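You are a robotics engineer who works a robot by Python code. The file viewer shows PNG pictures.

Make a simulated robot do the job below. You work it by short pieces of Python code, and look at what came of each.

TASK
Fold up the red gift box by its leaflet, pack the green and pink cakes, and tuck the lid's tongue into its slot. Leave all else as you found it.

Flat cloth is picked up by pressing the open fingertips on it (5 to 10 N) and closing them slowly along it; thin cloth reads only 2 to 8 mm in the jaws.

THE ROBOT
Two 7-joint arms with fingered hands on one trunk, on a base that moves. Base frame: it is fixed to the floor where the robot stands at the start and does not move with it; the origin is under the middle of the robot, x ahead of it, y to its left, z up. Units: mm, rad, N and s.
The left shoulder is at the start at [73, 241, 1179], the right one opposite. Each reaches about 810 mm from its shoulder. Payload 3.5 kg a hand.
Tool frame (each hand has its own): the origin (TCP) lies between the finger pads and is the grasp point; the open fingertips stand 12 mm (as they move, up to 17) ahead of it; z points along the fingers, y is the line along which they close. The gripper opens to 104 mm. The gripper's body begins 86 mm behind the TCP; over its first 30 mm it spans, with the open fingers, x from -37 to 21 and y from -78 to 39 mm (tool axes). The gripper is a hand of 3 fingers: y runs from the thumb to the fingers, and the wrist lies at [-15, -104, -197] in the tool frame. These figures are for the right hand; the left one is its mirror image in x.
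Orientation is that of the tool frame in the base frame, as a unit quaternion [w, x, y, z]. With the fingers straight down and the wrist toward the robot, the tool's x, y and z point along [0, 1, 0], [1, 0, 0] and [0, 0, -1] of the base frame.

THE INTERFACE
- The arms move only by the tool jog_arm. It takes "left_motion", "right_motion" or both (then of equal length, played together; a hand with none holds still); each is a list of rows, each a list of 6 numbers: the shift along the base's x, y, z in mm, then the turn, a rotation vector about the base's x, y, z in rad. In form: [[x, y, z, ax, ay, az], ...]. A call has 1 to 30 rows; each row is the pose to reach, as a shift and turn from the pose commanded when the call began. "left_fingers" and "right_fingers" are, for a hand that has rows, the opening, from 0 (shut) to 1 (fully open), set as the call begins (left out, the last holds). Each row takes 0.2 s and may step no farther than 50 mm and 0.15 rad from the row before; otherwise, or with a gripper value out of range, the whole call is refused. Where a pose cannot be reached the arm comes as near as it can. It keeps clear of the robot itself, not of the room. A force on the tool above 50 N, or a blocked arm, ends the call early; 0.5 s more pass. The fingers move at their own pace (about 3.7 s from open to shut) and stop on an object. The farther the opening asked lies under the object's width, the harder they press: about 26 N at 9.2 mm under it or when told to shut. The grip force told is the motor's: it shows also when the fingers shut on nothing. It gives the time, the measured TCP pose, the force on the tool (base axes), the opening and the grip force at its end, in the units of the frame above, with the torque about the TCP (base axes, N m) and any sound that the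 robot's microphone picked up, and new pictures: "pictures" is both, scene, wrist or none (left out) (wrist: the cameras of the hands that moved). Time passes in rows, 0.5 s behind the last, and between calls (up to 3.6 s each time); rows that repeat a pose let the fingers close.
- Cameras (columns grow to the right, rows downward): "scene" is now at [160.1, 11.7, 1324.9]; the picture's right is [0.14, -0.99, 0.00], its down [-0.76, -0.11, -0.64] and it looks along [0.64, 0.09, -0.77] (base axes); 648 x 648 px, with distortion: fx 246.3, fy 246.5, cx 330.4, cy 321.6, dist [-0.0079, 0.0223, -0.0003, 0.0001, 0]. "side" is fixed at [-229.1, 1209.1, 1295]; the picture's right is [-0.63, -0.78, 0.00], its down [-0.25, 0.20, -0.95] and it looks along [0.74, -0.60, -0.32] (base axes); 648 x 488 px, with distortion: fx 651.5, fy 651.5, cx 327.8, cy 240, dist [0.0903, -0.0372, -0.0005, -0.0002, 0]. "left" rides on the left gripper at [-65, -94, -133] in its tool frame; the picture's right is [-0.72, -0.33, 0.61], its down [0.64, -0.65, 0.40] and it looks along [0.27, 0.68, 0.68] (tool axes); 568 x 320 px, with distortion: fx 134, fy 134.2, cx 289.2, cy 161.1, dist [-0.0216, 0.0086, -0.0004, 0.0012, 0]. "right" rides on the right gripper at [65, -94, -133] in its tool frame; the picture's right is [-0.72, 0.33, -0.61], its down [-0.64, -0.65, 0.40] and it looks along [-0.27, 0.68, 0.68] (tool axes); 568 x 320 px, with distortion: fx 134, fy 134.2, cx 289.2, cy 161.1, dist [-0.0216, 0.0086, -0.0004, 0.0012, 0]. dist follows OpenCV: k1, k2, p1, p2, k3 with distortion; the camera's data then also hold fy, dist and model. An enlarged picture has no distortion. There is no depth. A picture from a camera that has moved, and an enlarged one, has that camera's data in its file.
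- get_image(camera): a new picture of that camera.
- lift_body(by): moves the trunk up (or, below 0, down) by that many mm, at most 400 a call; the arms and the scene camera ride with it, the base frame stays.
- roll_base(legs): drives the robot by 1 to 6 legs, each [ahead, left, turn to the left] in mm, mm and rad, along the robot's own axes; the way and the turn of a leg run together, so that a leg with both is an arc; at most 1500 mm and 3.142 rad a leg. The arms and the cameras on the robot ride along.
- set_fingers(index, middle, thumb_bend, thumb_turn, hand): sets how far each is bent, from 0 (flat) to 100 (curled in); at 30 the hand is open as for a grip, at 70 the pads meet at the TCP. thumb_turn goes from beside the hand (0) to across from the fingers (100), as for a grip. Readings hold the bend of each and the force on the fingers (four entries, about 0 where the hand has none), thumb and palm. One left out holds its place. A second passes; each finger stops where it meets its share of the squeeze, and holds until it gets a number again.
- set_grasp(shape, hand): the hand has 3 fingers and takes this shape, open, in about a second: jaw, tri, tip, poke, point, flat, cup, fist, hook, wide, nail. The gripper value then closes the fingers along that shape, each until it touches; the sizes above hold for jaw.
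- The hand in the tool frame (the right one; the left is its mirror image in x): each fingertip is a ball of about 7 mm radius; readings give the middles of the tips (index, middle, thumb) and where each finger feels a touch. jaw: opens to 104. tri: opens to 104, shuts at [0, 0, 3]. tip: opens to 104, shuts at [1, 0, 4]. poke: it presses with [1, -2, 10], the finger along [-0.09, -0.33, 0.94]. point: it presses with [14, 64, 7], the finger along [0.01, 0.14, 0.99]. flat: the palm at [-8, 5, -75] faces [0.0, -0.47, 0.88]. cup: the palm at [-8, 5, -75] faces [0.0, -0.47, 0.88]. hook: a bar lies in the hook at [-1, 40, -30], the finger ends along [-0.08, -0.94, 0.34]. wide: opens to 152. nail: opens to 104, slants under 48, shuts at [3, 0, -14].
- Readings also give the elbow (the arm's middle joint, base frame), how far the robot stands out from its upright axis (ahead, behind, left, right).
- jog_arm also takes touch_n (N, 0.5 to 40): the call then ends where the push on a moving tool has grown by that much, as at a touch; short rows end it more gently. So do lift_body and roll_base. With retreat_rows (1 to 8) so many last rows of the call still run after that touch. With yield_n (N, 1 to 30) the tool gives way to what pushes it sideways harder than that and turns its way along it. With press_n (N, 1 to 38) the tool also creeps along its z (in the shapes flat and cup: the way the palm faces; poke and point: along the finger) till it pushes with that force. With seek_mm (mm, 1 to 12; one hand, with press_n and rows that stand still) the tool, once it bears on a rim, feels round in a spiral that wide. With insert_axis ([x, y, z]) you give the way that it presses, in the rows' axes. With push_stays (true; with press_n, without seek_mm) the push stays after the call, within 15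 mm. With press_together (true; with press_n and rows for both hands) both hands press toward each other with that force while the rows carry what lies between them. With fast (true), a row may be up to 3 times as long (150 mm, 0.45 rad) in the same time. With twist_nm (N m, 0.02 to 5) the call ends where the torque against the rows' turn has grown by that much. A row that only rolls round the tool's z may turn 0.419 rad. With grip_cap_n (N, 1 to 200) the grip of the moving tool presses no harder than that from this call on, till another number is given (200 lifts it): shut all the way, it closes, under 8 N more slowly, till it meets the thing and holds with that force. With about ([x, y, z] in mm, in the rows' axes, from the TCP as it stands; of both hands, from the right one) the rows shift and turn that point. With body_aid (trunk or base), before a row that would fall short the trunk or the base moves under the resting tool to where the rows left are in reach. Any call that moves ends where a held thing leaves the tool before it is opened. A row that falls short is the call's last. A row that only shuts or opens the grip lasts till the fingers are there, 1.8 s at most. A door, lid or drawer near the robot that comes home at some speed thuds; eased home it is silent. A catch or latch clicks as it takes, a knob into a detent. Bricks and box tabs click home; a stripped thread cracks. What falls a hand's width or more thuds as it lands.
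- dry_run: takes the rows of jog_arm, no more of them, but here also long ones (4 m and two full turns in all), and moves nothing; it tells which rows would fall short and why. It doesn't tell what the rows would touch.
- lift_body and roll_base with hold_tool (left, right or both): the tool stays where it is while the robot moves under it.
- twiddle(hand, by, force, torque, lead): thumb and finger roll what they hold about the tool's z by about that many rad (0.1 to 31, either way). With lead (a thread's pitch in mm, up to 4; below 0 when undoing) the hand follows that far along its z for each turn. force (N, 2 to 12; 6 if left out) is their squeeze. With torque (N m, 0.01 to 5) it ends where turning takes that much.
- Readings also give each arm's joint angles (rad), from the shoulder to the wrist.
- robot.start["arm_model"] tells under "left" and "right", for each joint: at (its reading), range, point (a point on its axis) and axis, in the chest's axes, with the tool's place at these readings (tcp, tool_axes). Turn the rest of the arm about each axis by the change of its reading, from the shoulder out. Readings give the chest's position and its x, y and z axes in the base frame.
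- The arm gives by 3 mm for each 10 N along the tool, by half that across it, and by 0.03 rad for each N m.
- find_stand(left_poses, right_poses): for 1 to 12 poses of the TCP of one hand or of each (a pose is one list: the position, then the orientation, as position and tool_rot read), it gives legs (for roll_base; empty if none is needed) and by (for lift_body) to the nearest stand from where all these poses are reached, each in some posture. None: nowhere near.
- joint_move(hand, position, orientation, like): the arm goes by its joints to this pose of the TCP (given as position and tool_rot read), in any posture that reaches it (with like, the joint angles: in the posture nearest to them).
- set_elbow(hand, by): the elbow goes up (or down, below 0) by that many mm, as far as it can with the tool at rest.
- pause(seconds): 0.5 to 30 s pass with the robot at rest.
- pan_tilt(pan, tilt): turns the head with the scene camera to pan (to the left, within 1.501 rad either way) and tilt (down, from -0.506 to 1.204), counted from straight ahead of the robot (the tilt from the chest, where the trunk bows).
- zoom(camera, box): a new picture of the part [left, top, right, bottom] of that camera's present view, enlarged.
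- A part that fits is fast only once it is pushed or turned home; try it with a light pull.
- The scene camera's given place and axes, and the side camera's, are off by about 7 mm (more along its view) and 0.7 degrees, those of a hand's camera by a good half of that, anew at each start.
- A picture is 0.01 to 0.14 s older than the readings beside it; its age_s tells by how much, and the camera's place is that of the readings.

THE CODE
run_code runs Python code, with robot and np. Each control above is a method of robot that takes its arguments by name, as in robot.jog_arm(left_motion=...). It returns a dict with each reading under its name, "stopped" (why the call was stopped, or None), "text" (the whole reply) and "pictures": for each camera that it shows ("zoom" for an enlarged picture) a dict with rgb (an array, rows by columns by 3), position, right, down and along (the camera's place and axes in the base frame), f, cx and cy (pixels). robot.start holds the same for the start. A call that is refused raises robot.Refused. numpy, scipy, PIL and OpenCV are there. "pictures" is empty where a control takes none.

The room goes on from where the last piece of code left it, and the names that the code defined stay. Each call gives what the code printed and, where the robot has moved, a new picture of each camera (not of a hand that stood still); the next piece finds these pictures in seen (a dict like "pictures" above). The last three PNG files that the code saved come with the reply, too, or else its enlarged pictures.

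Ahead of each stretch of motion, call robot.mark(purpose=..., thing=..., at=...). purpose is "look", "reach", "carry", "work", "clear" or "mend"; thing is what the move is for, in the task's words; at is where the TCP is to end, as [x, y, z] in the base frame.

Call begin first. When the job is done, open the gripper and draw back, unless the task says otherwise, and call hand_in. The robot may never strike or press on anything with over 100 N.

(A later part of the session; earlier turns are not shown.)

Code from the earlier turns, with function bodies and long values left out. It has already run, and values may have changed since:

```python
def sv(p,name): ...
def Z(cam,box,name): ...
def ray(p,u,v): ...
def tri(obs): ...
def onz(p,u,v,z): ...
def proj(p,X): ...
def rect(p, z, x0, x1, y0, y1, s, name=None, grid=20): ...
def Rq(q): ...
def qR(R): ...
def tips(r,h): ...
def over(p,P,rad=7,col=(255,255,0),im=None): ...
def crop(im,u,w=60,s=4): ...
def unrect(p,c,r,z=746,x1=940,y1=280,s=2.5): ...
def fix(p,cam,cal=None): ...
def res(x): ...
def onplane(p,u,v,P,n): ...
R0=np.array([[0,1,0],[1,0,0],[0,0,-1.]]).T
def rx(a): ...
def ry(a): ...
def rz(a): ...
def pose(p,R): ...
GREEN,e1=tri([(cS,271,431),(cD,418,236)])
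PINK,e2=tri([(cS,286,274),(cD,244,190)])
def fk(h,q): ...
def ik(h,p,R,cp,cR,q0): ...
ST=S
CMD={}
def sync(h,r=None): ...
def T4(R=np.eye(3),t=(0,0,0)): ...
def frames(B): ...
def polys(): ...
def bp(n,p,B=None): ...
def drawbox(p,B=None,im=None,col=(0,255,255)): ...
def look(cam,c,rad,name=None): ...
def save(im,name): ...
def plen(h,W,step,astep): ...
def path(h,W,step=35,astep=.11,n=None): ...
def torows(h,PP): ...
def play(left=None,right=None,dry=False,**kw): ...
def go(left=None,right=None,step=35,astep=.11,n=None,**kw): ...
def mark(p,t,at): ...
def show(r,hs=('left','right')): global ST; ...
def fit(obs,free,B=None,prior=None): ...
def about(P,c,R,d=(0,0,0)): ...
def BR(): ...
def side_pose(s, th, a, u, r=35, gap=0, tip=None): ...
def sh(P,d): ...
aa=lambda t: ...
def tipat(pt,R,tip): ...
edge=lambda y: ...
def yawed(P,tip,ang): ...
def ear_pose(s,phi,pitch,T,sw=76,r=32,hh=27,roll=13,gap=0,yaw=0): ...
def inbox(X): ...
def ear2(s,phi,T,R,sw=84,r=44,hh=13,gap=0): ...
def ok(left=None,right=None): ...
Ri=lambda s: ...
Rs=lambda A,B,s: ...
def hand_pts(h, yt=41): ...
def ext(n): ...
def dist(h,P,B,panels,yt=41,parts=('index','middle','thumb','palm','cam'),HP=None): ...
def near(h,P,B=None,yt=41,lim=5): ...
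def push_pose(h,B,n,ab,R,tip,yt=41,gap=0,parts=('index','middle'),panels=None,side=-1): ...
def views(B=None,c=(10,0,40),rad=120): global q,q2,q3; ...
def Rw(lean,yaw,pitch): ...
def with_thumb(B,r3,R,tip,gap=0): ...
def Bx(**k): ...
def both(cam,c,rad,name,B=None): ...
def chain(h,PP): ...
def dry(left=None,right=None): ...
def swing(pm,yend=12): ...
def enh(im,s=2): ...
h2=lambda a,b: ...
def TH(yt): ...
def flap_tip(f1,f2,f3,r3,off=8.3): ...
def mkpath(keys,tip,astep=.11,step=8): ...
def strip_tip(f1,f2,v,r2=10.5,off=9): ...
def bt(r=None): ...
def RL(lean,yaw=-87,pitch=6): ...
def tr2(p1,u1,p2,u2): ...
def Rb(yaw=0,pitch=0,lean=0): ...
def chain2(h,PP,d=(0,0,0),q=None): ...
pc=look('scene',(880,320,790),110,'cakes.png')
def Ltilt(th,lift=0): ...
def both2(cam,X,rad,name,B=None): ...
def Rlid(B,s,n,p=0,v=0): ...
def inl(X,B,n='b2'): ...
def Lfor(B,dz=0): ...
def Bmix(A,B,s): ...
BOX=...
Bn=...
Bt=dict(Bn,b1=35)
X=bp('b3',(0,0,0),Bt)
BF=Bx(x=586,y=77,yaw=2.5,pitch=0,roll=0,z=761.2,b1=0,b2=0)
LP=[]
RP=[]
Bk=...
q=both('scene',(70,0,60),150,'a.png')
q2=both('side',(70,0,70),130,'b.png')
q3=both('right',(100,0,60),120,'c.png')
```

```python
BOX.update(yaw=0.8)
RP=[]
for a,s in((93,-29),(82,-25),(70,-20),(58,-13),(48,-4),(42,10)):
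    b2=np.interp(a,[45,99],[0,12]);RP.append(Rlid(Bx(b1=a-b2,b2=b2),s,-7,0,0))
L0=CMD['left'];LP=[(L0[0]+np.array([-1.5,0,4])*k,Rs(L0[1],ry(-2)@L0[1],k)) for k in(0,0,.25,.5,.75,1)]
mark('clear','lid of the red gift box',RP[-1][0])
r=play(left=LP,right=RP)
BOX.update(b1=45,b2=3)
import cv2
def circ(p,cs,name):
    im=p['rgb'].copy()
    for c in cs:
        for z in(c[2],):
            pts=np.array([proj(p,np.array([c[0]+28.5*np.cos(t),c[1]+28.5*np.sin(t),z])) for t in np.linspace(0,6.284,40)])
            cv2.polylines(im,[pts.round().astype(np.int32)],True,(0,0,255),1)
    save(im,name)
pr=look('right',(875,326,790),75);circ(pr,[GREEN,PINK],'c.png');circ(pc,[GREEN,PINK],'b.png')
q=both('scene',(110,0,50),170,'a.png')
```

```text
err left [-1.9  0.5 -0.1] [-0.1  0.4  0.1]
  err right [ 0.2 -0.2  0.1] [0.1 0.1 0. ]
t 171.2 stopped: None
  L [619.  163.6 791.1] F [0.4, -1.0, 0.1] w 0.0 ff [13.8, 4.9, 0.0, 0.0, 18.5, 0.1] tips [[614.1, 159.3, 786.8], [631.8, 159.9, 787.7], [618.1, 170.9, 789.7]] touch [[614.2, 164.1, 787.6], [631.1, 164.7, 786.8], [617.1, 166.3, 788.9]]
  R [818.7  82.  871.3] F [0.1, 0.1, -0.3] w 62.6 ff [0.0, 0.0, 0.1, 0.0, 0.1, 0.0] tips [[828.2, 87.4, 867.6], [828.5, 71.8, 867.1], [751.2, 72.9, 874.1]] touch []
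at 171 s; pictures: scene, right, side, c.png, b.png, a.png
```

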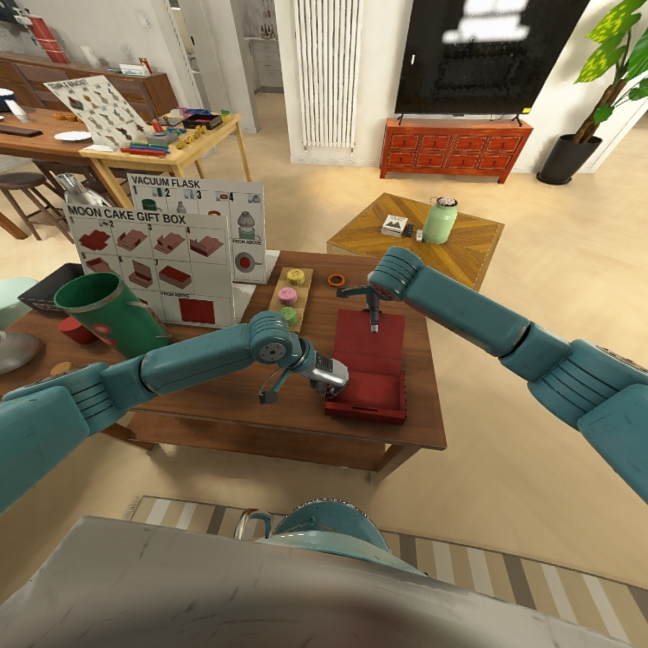

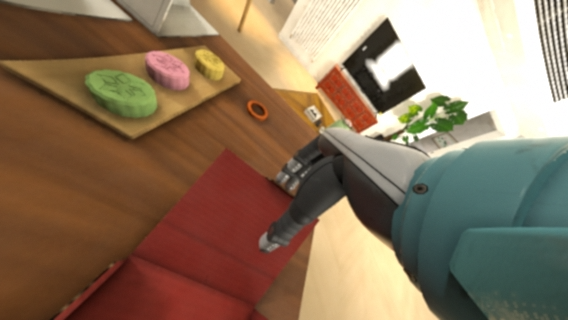

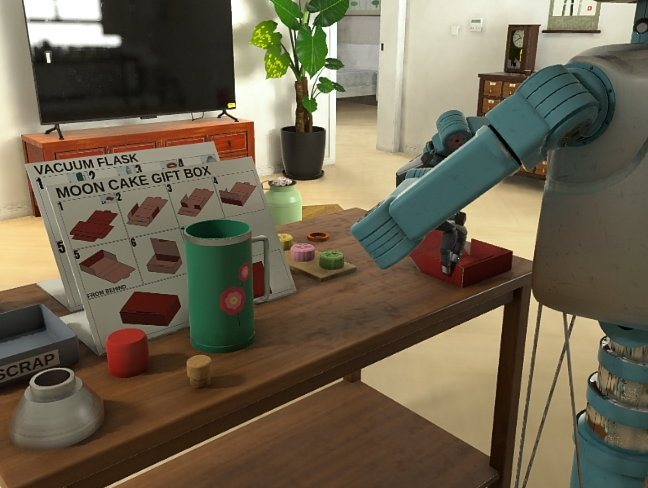

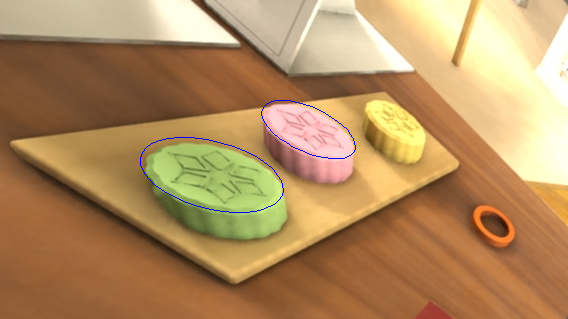

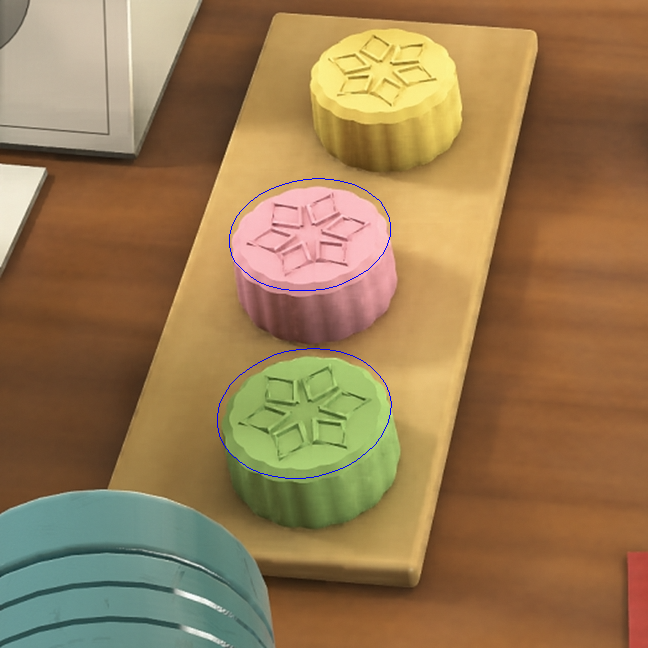

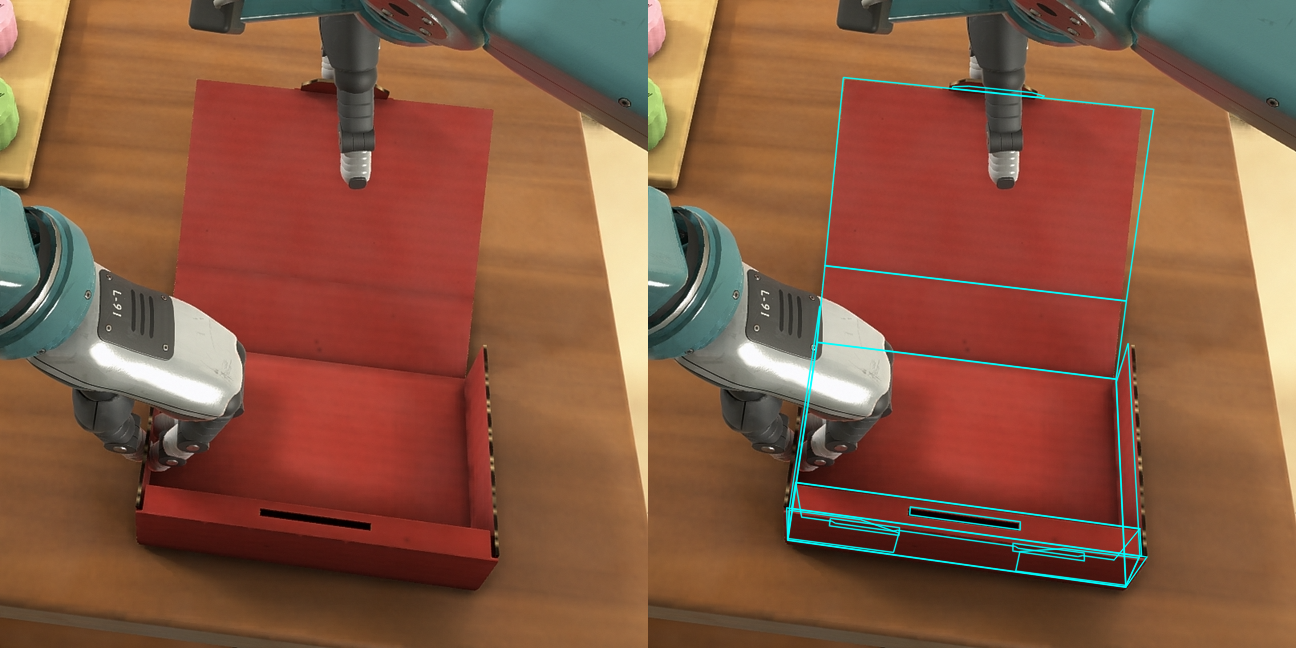

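```python
g=tri([(pc,304,413),(pr,215,176)]);k=tri([(pc,309,234),(pr,308,130)]);y=tri([(pc,383,70),(pr,395,120)]);print(g,k,y)
BOX.update(b1=38,b2=0)
RG=rz(-45)@R0
GP=np.r_[g[0][:2],785.]
L0=CMD['left']
W=[(L0[0]+[0,6,36],L0[1]),(np.array([650,225,850.]),rz(-72)@R0),(np.array([760,300,850.]),rz(-53)@R0),(GP+[-6,-1,50],RG),(GP+[0,0,28],RG)]
LP=[L0,(L0[0]+[0,0,3],L0[1]),(L0[0]+[0,1,14],L0[1])]+path('left',W,step=36)[0:]+[(GP+[0,0,12],RG),(GP,RG)]
print([p.round(0).tolist() for p,R in LP])
assert ok(LP)
mark('reach','green cake',GP)
r=play(left=LP[:-2],left_fingers=.8)
pl=look('left',GP,70);circ(pl,[g[0]],'c.png');look('side',GP,90,'b.png');look('scene',GP,110,'a.png');print(r['left_elbow'])
```

```text
(array([831.2, 314.8, 800. ]), [0.5, 0.5]) (array([912.4, 334.9, 800.4]), [0.9, 0.9]) (array([1002.4,  330.4,  801.1]), [1.0, 1.0])
[[621.0, 163.0, 791.0], [621.0, 163.0, 794.0], [621.0, 164.0, 805.0], [621.0, 168.0, 825.0], [629.0, 189.0, 841.0], [647.0, 221.0, 850.0], [668.0, 244.0, 850.0], [694.0, 265.0, 850.0], [723.0, 284.0, 850.0], [754.0, 298.0, 850.0], [787.0, 307.0, 848.0], [820.0, 313.0, 839.0], [831.0, 315.0, 813.0], [831.0, 315.0, 797.0], [831.0, 315.0, 785.0]]
  err left [-0.5  1.  -2. ] [-0.   0.1  0. ]
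t 175.9 stopped: None
  L [830.7 315.8 811. ] F [-0.2, -0.8, -0.6] w 85.8 ff [0.0, 0.0, 0.1, 0.1, 0.1, 0.0] tips [[859.8, 278.2, 807.5], [872.4, 289.4, 806.7], [795.5, 351.6, 807.8]] touch []
  R [818.7  82.4 871.4] F [0.7, 0.2, -0.1] w 62.6 ff [0.0, 0.0, 0.1, 0.0, 0.1, 0.0] tips [[828.2, 87.8, 867.7], [828.5, 72.3, 867.2], [751.2, 73.3, 874.1]] touch []
[508.6, 505.1, 1019.3]
at 176 s; pictures: scene, left, side, c.png, b.png, a.png
```

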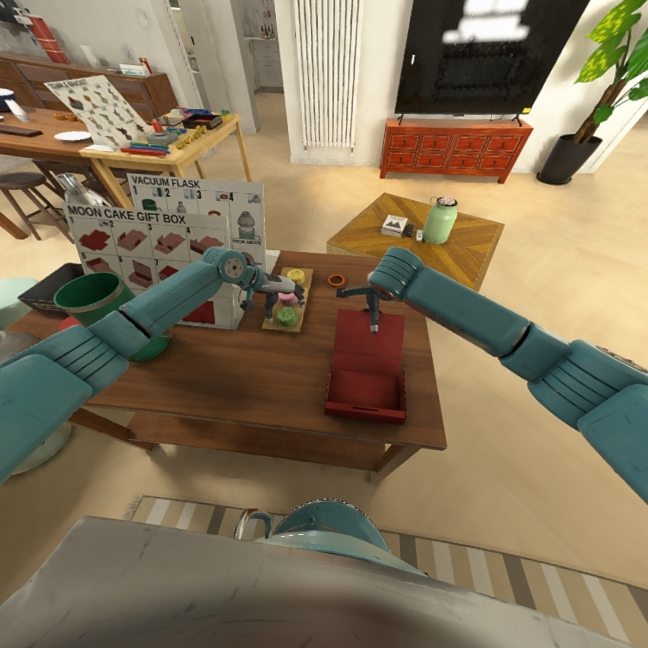

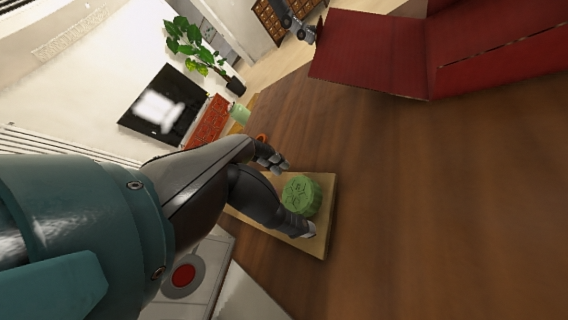

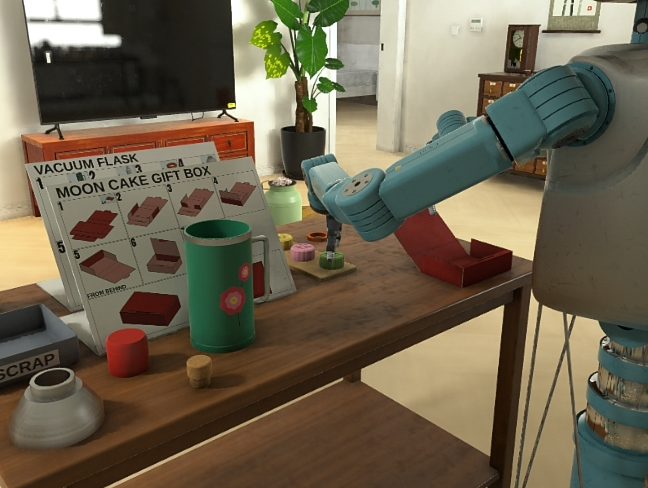

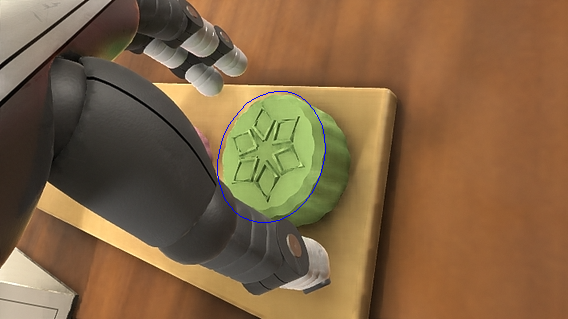

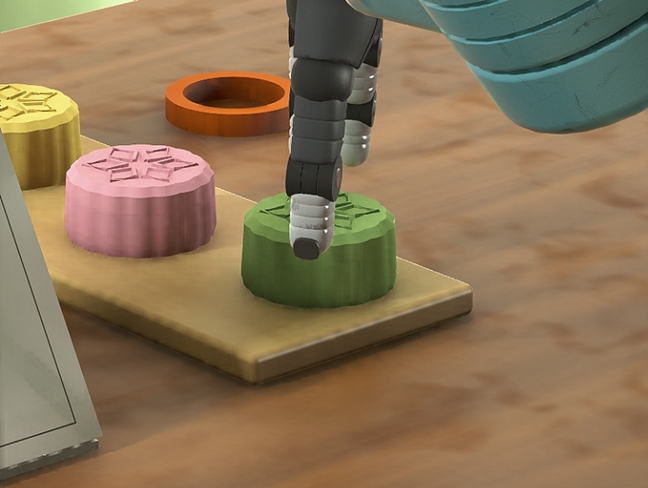

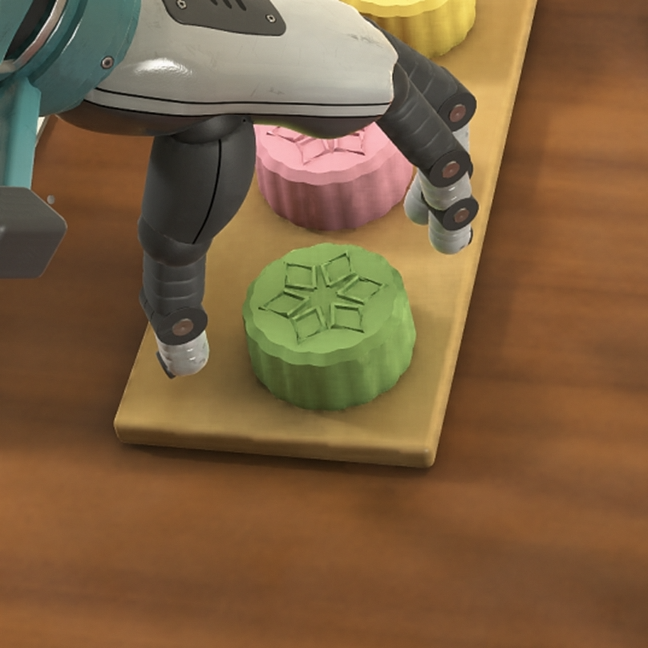

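```python
q=both('scene',(110,0,50),170,'a.png');q2=both('side',(100,0,50),140,'b.png')
GP=np.array([831.5,314,787.])
mark('reach','green cake',GP)
r=play(left=[(GP+[0,0,10],RG),(GP,RG)])
r=play(left=[(GP,RG)],left_fingers=0,grip_cap_n=9)
look('left',GP,70,'c.png')
```

```text
err left [-1.1  1.1 -1.2] [-0.   0.1  0. ]
t 176.6 stopped: None
  L [830.4 315.1 785.8] F [0.0, 0.9, 0.0] w 85.8 ff [0.0, 0.0, 0.1, 0.0, 0.1, 0.0] tips [[859.5, 277.5, 782.3], [872.1, 288.7, 781.5], [795.2, 350.9, 782.6]] touch []
  R [818.8  82.2 871.3] F [-0.3, -0.2, -0.5] w 62.6 ff [0.0, 0.0, 0.1, 0.1, 0.1, 0.0] tips [[828.3, 87.6, 867.6], [828.6, 72.1, 867.1], [751.3, 73.1, 874.0]] touch []
  err left [-1.1  1.1 -1.2] [-0.   0.1  0. ]
t 179.2 stopped: None left_mean force=[0.12, 0.0, 0.01] right_mean force=[0.05, 0.05, 0.05]
  L [830.4 315.1 785.8] F [-0.1, 0.3, -0.9] w 44.5 ff [4.4, 3.3, 0.1, 0.1, 7.6, 0.0] tips [[843.4, 294.0, 781.9], [855.6, 305.6, 781.0], [804.4, 341.2, 782.5]] touch [[841.6, 298.8, 781.9], [851.6, 309.3, 781.8], [808.0, 337.4, 782.5]]
  R [818.8  82.2 871.2] F [0.4, -0.5, -0.9] w 62.6 ff [0.1, 0.0, 0.0, 0.1, 0.1, 0.0] tips [[828.3, 87.6, 867.5], [828.6, 72.1, 867.0], [752.7, 72.6, 873.1]] touch []
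at 179 s; pictures: scene, left, side, a.png, b.png, c.png
```

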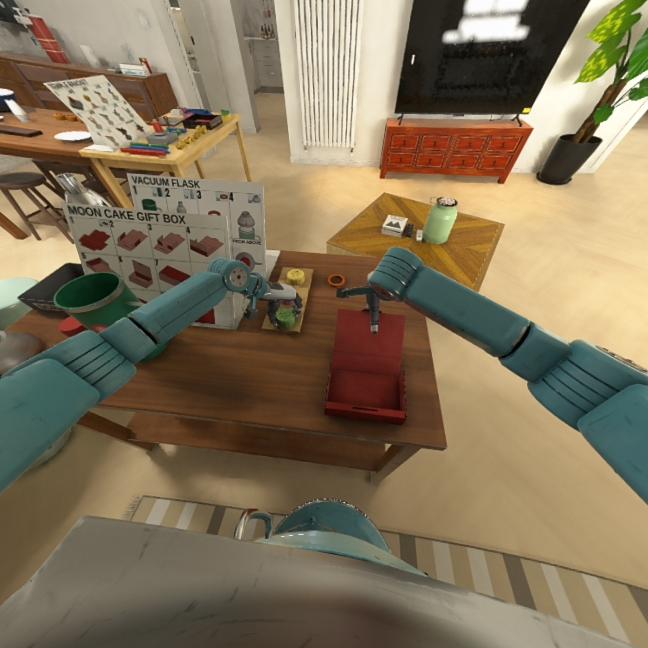

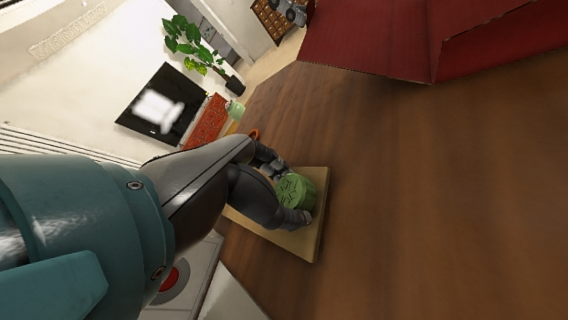

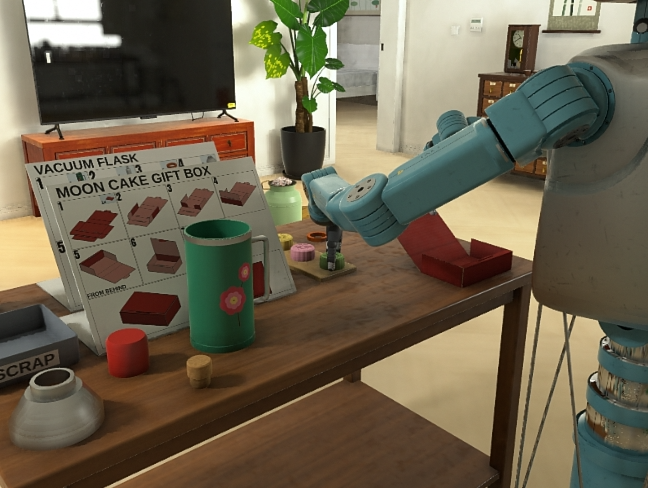

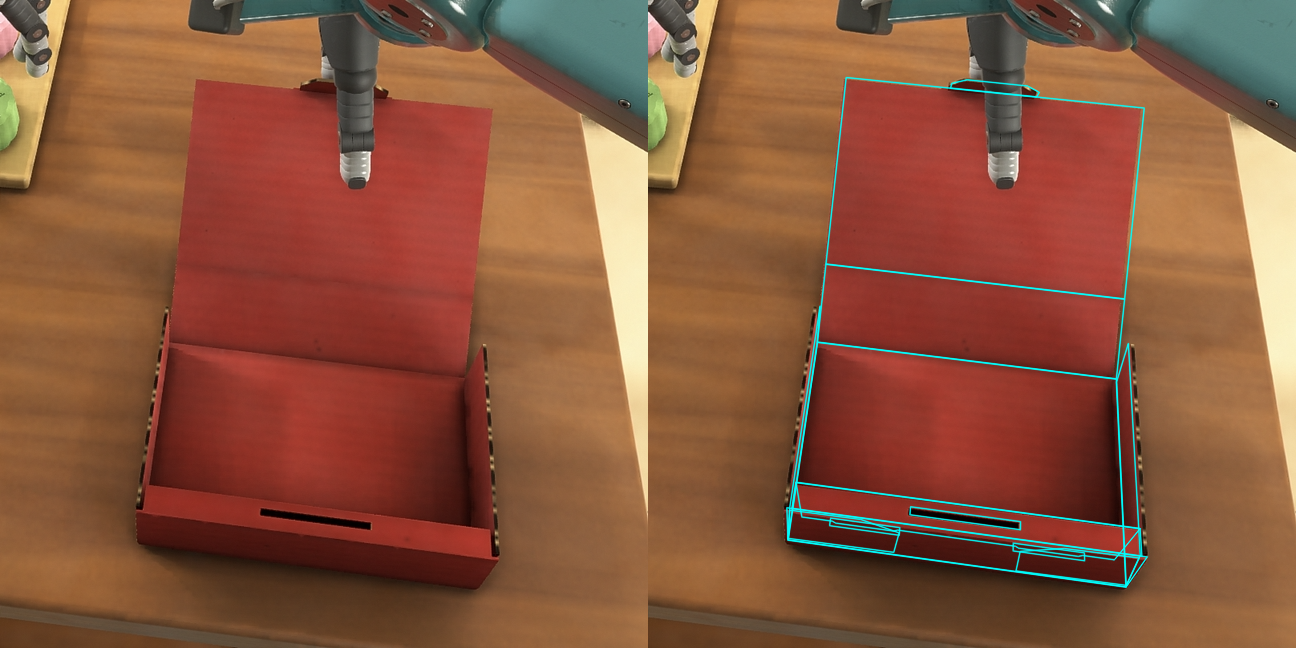

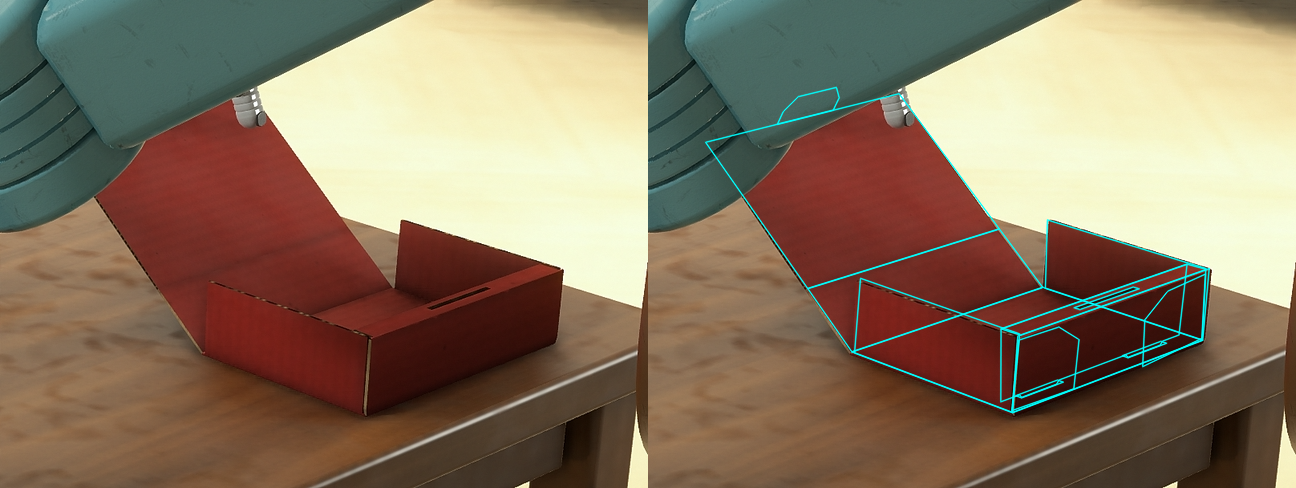

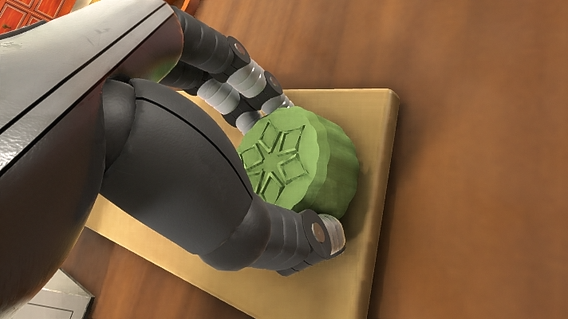

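```python
BOX=fit([(q,'b2',(110.5,86.5,.8),(196,79)),(q,'b2',(110.5,-86.5,.8),(492,109)),(q,'f1',(-44,86.5,-.8),(135,511)),(q,'f1',(-44,-86.5,-.8),(499,558)),(q,'f1',(0,86.5,-.8),(137,543)),(q,'f1',(0,-86.5,-.8),(478,589)),
(q2,'f1',(-44,86.5,0),(370,338)),(q2,'f1',(0,86.5,0),(366,414)),(q2,'f1',(0,-86.5,-.8),(556,342)),(q2,'f1',(-44,-86.5,-.8),(563,271)),(q2,'floor',(116,86.5,0),(203,353))],['x','y','yaw','b1'])
RP_=rz(-17)@R0
PL=np.r_[bp('floor',(73,-41,0))[:2],777.]
W=[(GP+[-2,0,32],RG),(np.array([770,280,838.]),rz(-40)@R0),(np.array([670,175,838.]),rz(-28)@R0),(PL+[0,22,58],rz(-18)@R0),(PL+[0,0,36],RP_)]
LP=[(GP+[0,0,10],RG)]+path('left',W,step=34)+[(PL+[0,0,18],RP_),(PL+[0,0,7],RP_)]
assert ok(LP)
for P in LP[-9:]: print(P[0].round(0),near('left',P,BOX,33,12))
mark('carry','green cake',PL)
r=play(left=LP)
r=play(left=[(PL+[0,0,3],RP_),(PL+[0,0,0],RP_),(PL+[0,0,-2],RP_)],touch_n=1.5)
q=both('scene',(70,0,30),150,'a.png');q2=both('side',(70,0,40),120,'b.png');look('left',PL,80,'c.png')
```

```text
{'x': 582.9, 'y': 77.7, 'yaw': 0.9, 'b1': 36.1} res [-0.2  0.  -0.1 -0.1  0.7  0.1 -0.7  0.8  0.3  0.2 -0.8  0.3  0.2 -0.7
 -0.5 -0.5 -0.1 -0.7 -0.4 -1.1  0.5 -0.3]
[693. 216. 838.] {}
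[675. 190. 838.] {}
[667. 161. 838.] {}
[662. 127. 838.] {}
[658.  92. 837.] {}
[657.  61. 835.] {}
[657.  38. 813.] {}
[657.  38. 795.] {}
[657.  38. 784.] {'index-floor': 9.3, 'index-table': 10.5, 'middle-floor': 9.7, 'middle-b1': 10.9, 'middle-table': 10.9, 'thumb-floor': 10.1, 'thumb-table': 11.3}
  err left [-0.1  0.4 -1. ] [ 0.   0.  -0.3]
t 182.5 stopped: None
  L [656.5  38.3 783. ] F [0.8, -0.1, -1.8] w 37.7 ff [4.2, 2.5, 0.0, 0.0, 7.3, 0.1] tips [[673.7, 26.7, 779.5], [679.3, 43.1, 779.3], [624.4, 48.4, 781.2]] touch [[670.3, 28.2, 779.9], [674.0, 43.2, 779.2], [630.0, 47.1, 781.1]]
  R [818.7  82.3 871.3] F [0.6, -0.3, 0.2] w 62.5 ff [0.1, 0.1, 0.0, 0.1, 0.0, 0.1] tips [[828.2, 87.7, 867.6], [828.5, 72.2, 867.1], [752.6, 72.7, 873.2]] touch []
  err left [-0.8  1.9  0.3] [-0.2  0.  -0.2]
t 183.4 stopped: None
  L [655.8  39.8 775.3] F [0.2, 0.3, -0.7] w 37.7 ff [4.3, 2.7, 0.1, 0.1, 7.5, 0.0] tips [[673.1, 28.3, 771.8], [678.0, 44.7, 772.5], [623.6, 49.8, 773.5]] touch [[669.6, 29.8, 772.2], [672.4, 44.0, 772.4], [629.9, 48.4, 773.3]]
  R [818.8  82.2 871.3] F [-0.6, -0.6, 0.6] w 62.5 ff [0.0, 0.1, 0.0, 0.0, 0.1, 0.0] tips [[828.3, 87.6, 867.6], [828.6, 72.1, 867.1], [752.7, 72.6, 873.2]] touch []
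at 183 s; pictures: scene, left, side, a.png, b.png, c.png
```

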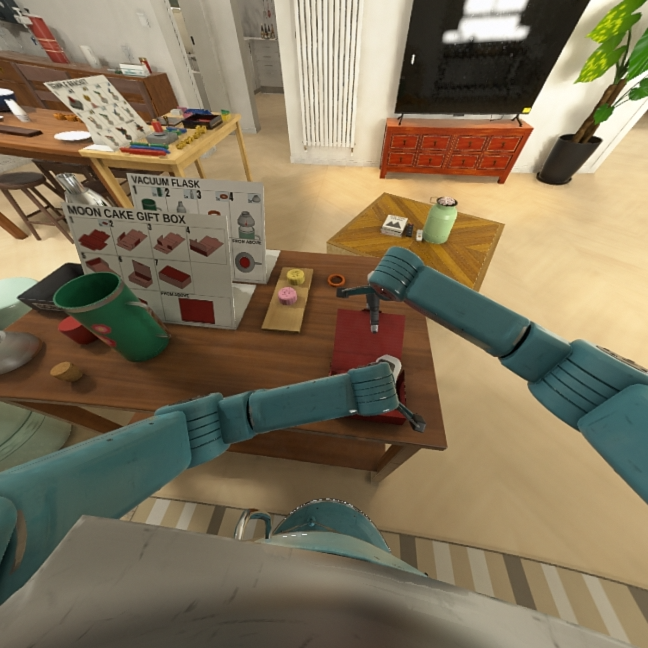

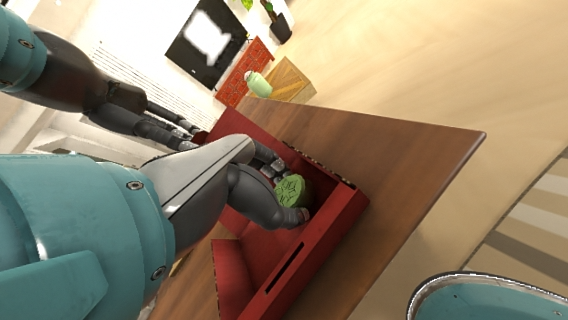

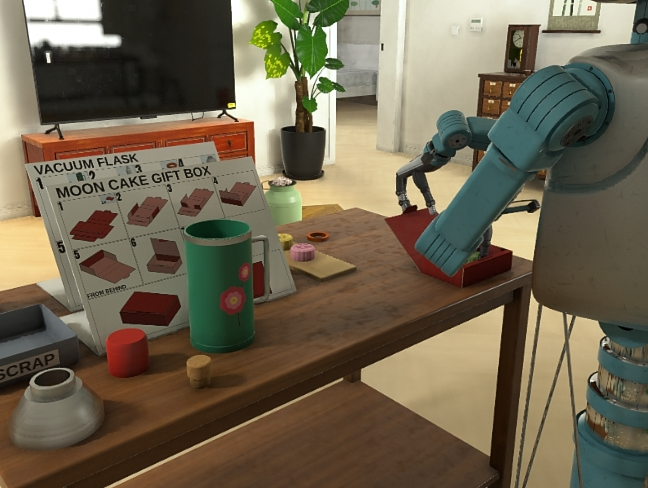

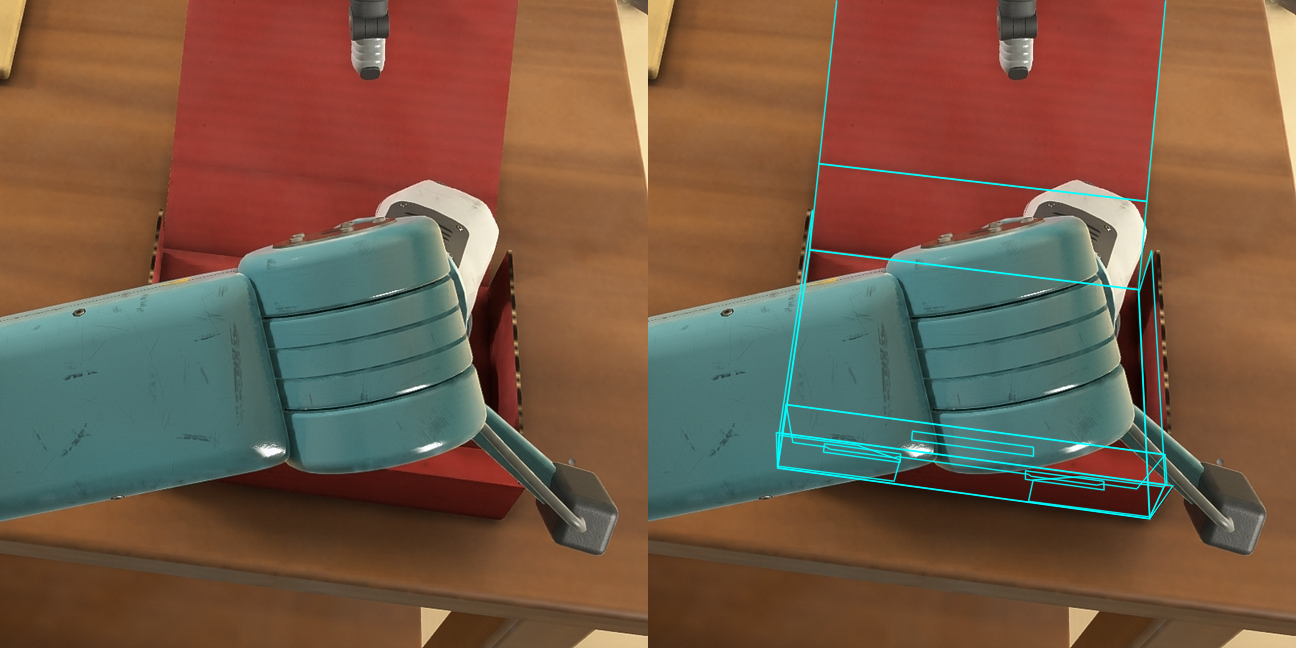

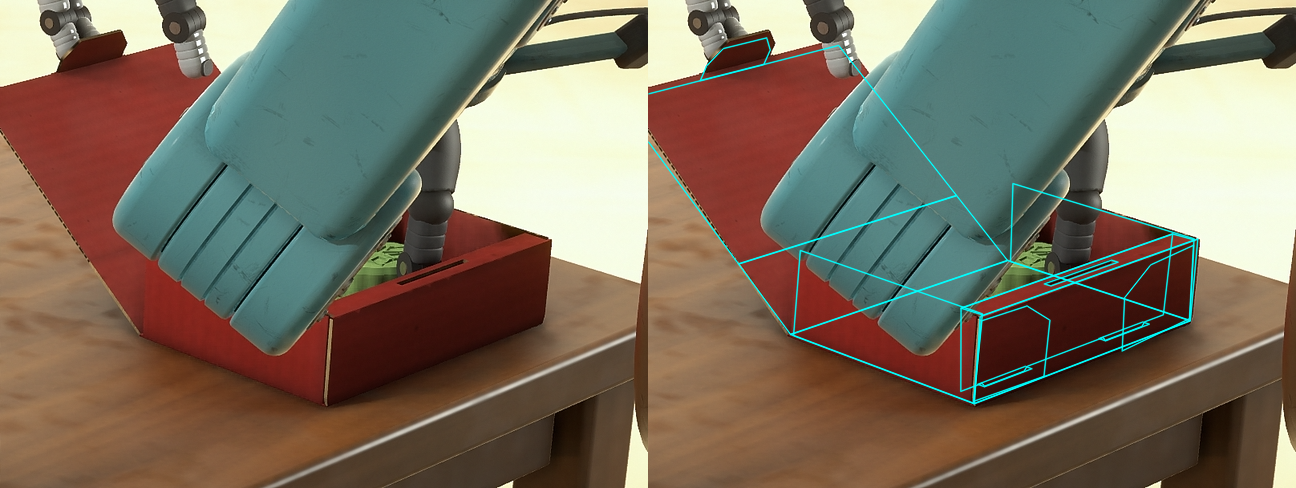

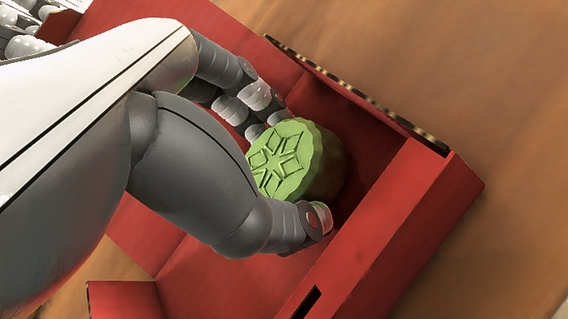

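```python
ps=look('scene',(910,330,790),80);pd=look('side',(910,330,790),70)
RK=rz(42)@R0;KP=np.array([913.,334.5,787.5])
L0=CMD['left']
mark('clear','green cake',PL+[0,0,50])
W=[(PL+[0,2,42],RP_),(np.array([660,110,842.]),RP_),(np.array([690,215,848.]),RP_),(np.array([790,300,850.]),rz(-8)@R0),(KP+[-12,-2,52],rz(36)@R0),(KP+[0,0,28],RK)]
LP=[(PL+[0,0,4],RP_),(PL+[0,0,14],RP_)]+path('left',W,step=36,astep=.13)
assert ok(LP+[(KP,RK)])
chain2('left',LP[-8::2]+[(KP,RK)])
r=play(left=[L0],left_fingers=.7)
mark('reach','pink cake',KP)
r=play(left=LP)
pl=look('left',KP,70);circ(pl,[k[0]],'c.png');look('side',KP,90,'b.png');q=both('scene',(70,0,30),150,'a.png');print(r['left_elbow'])
```

```text
[ 0.84  0.63 -0.81  1.8   0.53 -1.31  0.67] 0.0 0.7 [481. 512. 995.] [ 685.  329. 1047.]
[ 0.91  0.53 -0.8   1.62  0.41 -1.37  0.81] 0.0 0.64 [503. 485. 996.] [ 723.  319. 1046.]
[ 0.98  0.4  -0.8   1.4   0.29 -1.42  0.97] 0.0 0.59 [ 528.  451. 1003.] [ 762.  303. 1044.]
[ 1.09  0.26 -0.81  1.1   0.18 -1.43  1.14] 0.0 0.58 [ 553.  409. 1020.] [ 804.  285. 1037.]
[ 1.13  0.12 -0.83  0.72  0.11 -1.25  1.26] 0.0 0.52 [ 564.  367. 1028.] [825. 276. 985.]
  err left [-0.4  1.9 -0.7] [-0.1  0.1 -0.2]
t 184.9 stopped: None left_mean force=[-0.07, 0.19, 0.67] right_mean force=[0.01, -0.27, 0.07]
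  L [656.2  39.8 774.3] F [-0.5, 0.7, 1.3] w 71.5 ff [0.0, 0.9, 0.0, 0.0, 0.0, 0.0] tips [[695.0, 21.1, 769.9], [700.9, 36.9, 770.0], [613.7, 53.9, 771.5]] touch [None, [700.5, 41.2, 762.5], None]
  R [818.7  82.3 871.3] F [0.4, 0.7, 0.6] w 62.5 ff [0.2, 0.1, 0.0, 0.0, 0.0, 0.0] tips [[828.2, 87.7, 867.6], [828.5, 72.2, 867.1], [752.6, 72.7, 873.2]] touch []
  err left [-1.   1.2  0.2] [-0.5  0.1  0.2]
t 189.2 stopped: None
  L [912.  335.7 815.7] F [0.2, 0.3, -0.1] w 72.0 ff [0.0, 0.0, 0.0, 0.0, 0.0, 0.0] tips [[947.8, 359.6, 811.1], [936.9, 373.6, 811.2], [878.2, 306.7, 812.4]] touch []
  R [818.5  82.4 871.4] F [-0.2, 0.5, -0.3] w 62.5 ff [0.1, 0.1, 0.0, 0.1, 0.0, 0.1] tips [[828.0, 87.8, 867.7], [828.3, 72.3, 867.2], [752.4, 72.8, 873.3]] touch []
[565.6, 376.3, 1028.9]
at 189 s; pictures: scene, left, side, c.png, b.png, a.png
```

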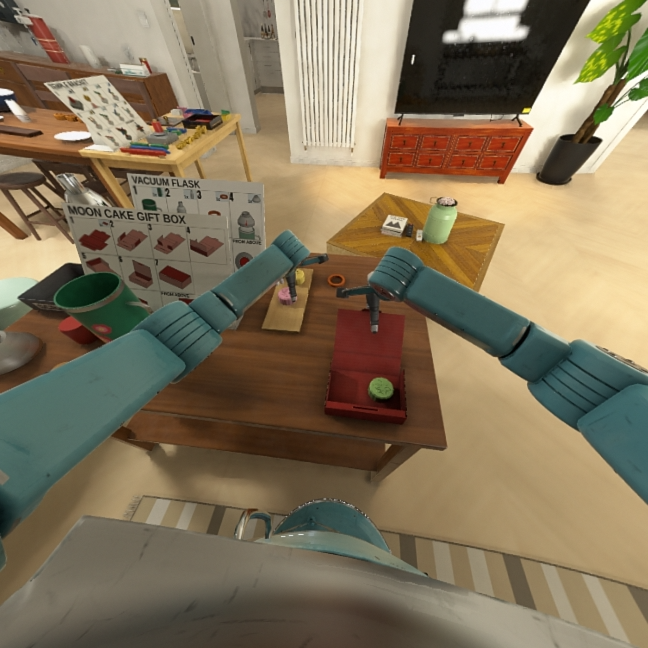

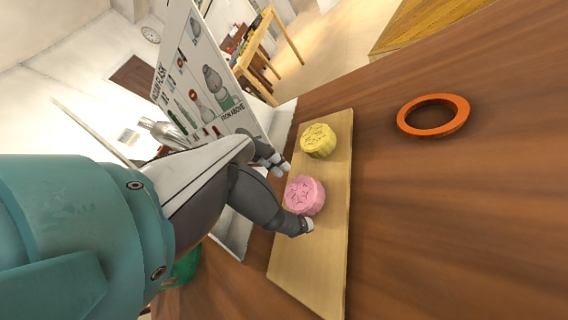

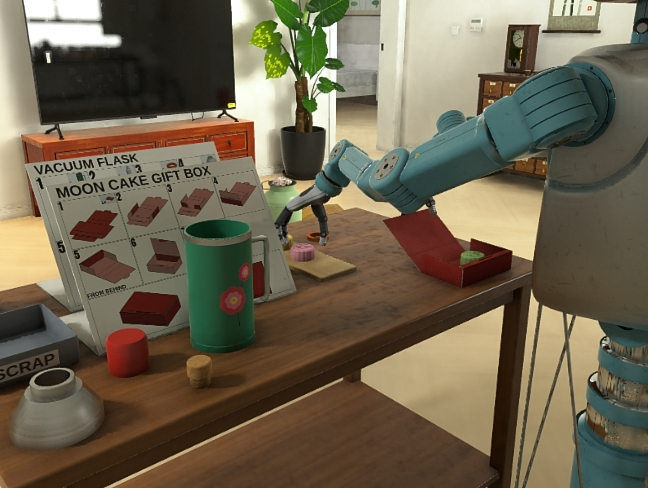

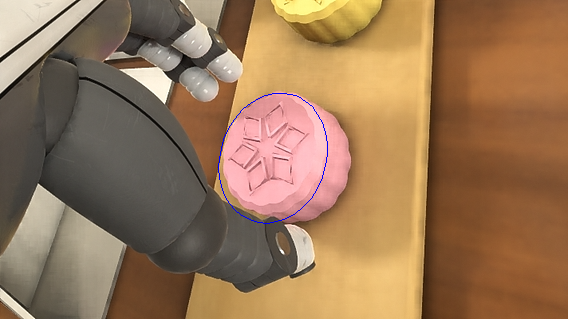

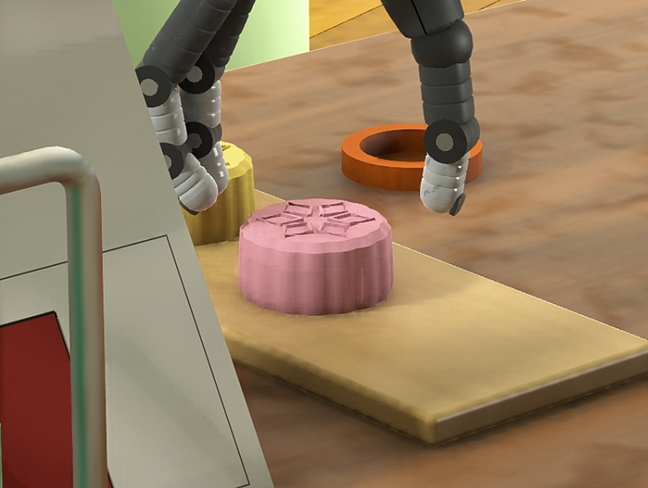

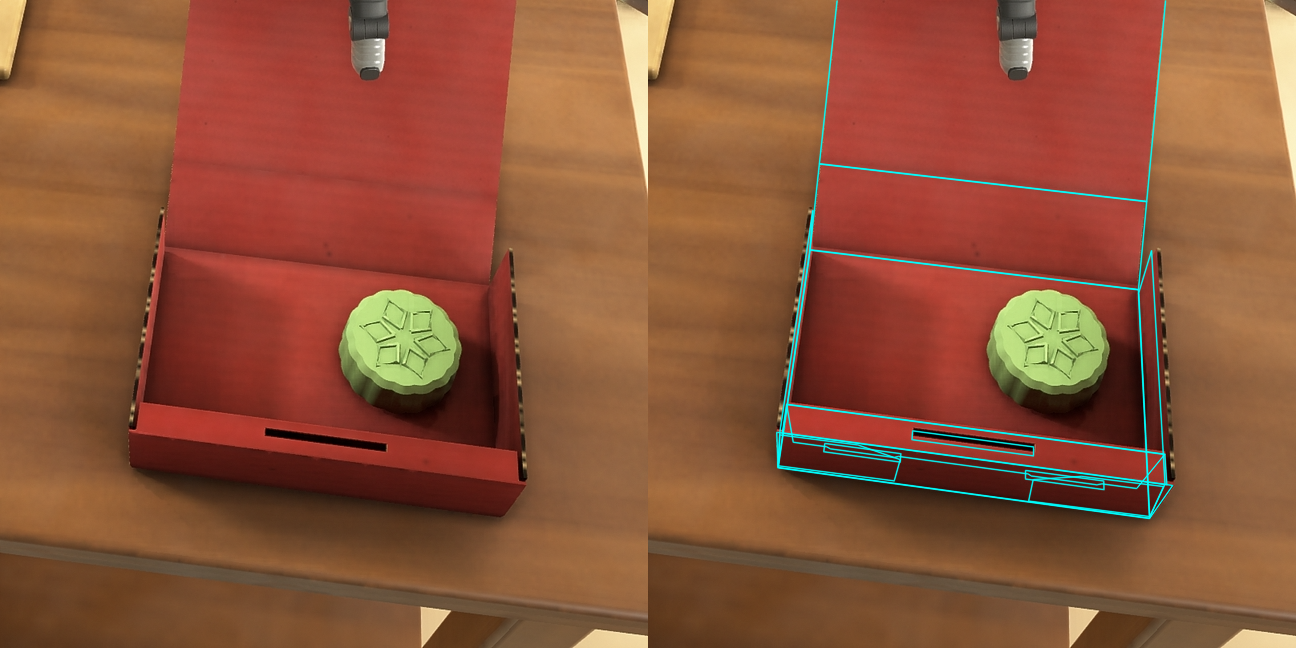

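```python
KP=np.array([914,334.5,787.])
mark('reach','pink cake',KP)
r=play(left=[(KP+[0,0,11],RK),(KP,RK)])
r=play(left=[(KP,RK)],left_fingers=0,grip_cap_n=8)
look('left',KP,70,'c.png');look('side',KP,90,'b.png');
```

```text
err left [-1.1  0.   0.4] [-0.5  0.1 -0.2]
t 190.1 stopped: None
  L [912.9 334.5 787.4] F [0.1, 0.0, -0.7] w 72.0 ff [0.0, 0.1, 0.0, 0.0, 0.0, 0.0] tips [[948.8, 358.2, 782.8], [938.0, 372.2, 782.9], [878.9, 305.8, 784.1]] touch []
  R [818.8  82.2 871.3] F [-0.4, 0.6, -0.9] w 62.5 ff [0.1, 0.1, 0.1, 0.0, 0.0, 0.1] tips [[828.3, 87.6, 867.6], [828.6, 72.1, 867.1], [752.7, 72.6, 873.2]] touch []
  err left [-1.2  0.4  0.3] [-0.4 -0.1  0.1]
t 192.0 stopped: None left_mean force=[-0.09, -0.07, 0.08] right_mean force=[0.07, -0.1, -0.11]
  L [912.8 334.9 787.3] F [-0.6, 0.5, 0.5] w 46.8 ff [3.5, 2.0, 0.0, 0.0, 5.8, 0.0] tips [[938.5, 350.0, 782.8], [927.0, 361.4, 783.8], [888.6, 312.2, 784.4]] touch [[935.1, 346.5, 782.9], [923.7, 356.6, 784.8], [892.5, 317.1, 784.6]]
  R [818.8  82.3 871.2] F [0.3, 0.6, -0.7] w 62.5 ff [0.1, 0.0, 0.0, 0.0, 0.0, 0.1] tips [[828.3, 87.7, 867.5], [828.6, 72.2, 867.0], [752.7, 72.7, 873.1]] touch []
at 192 s; pictures: scene, left, side, c.png, b.png
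```

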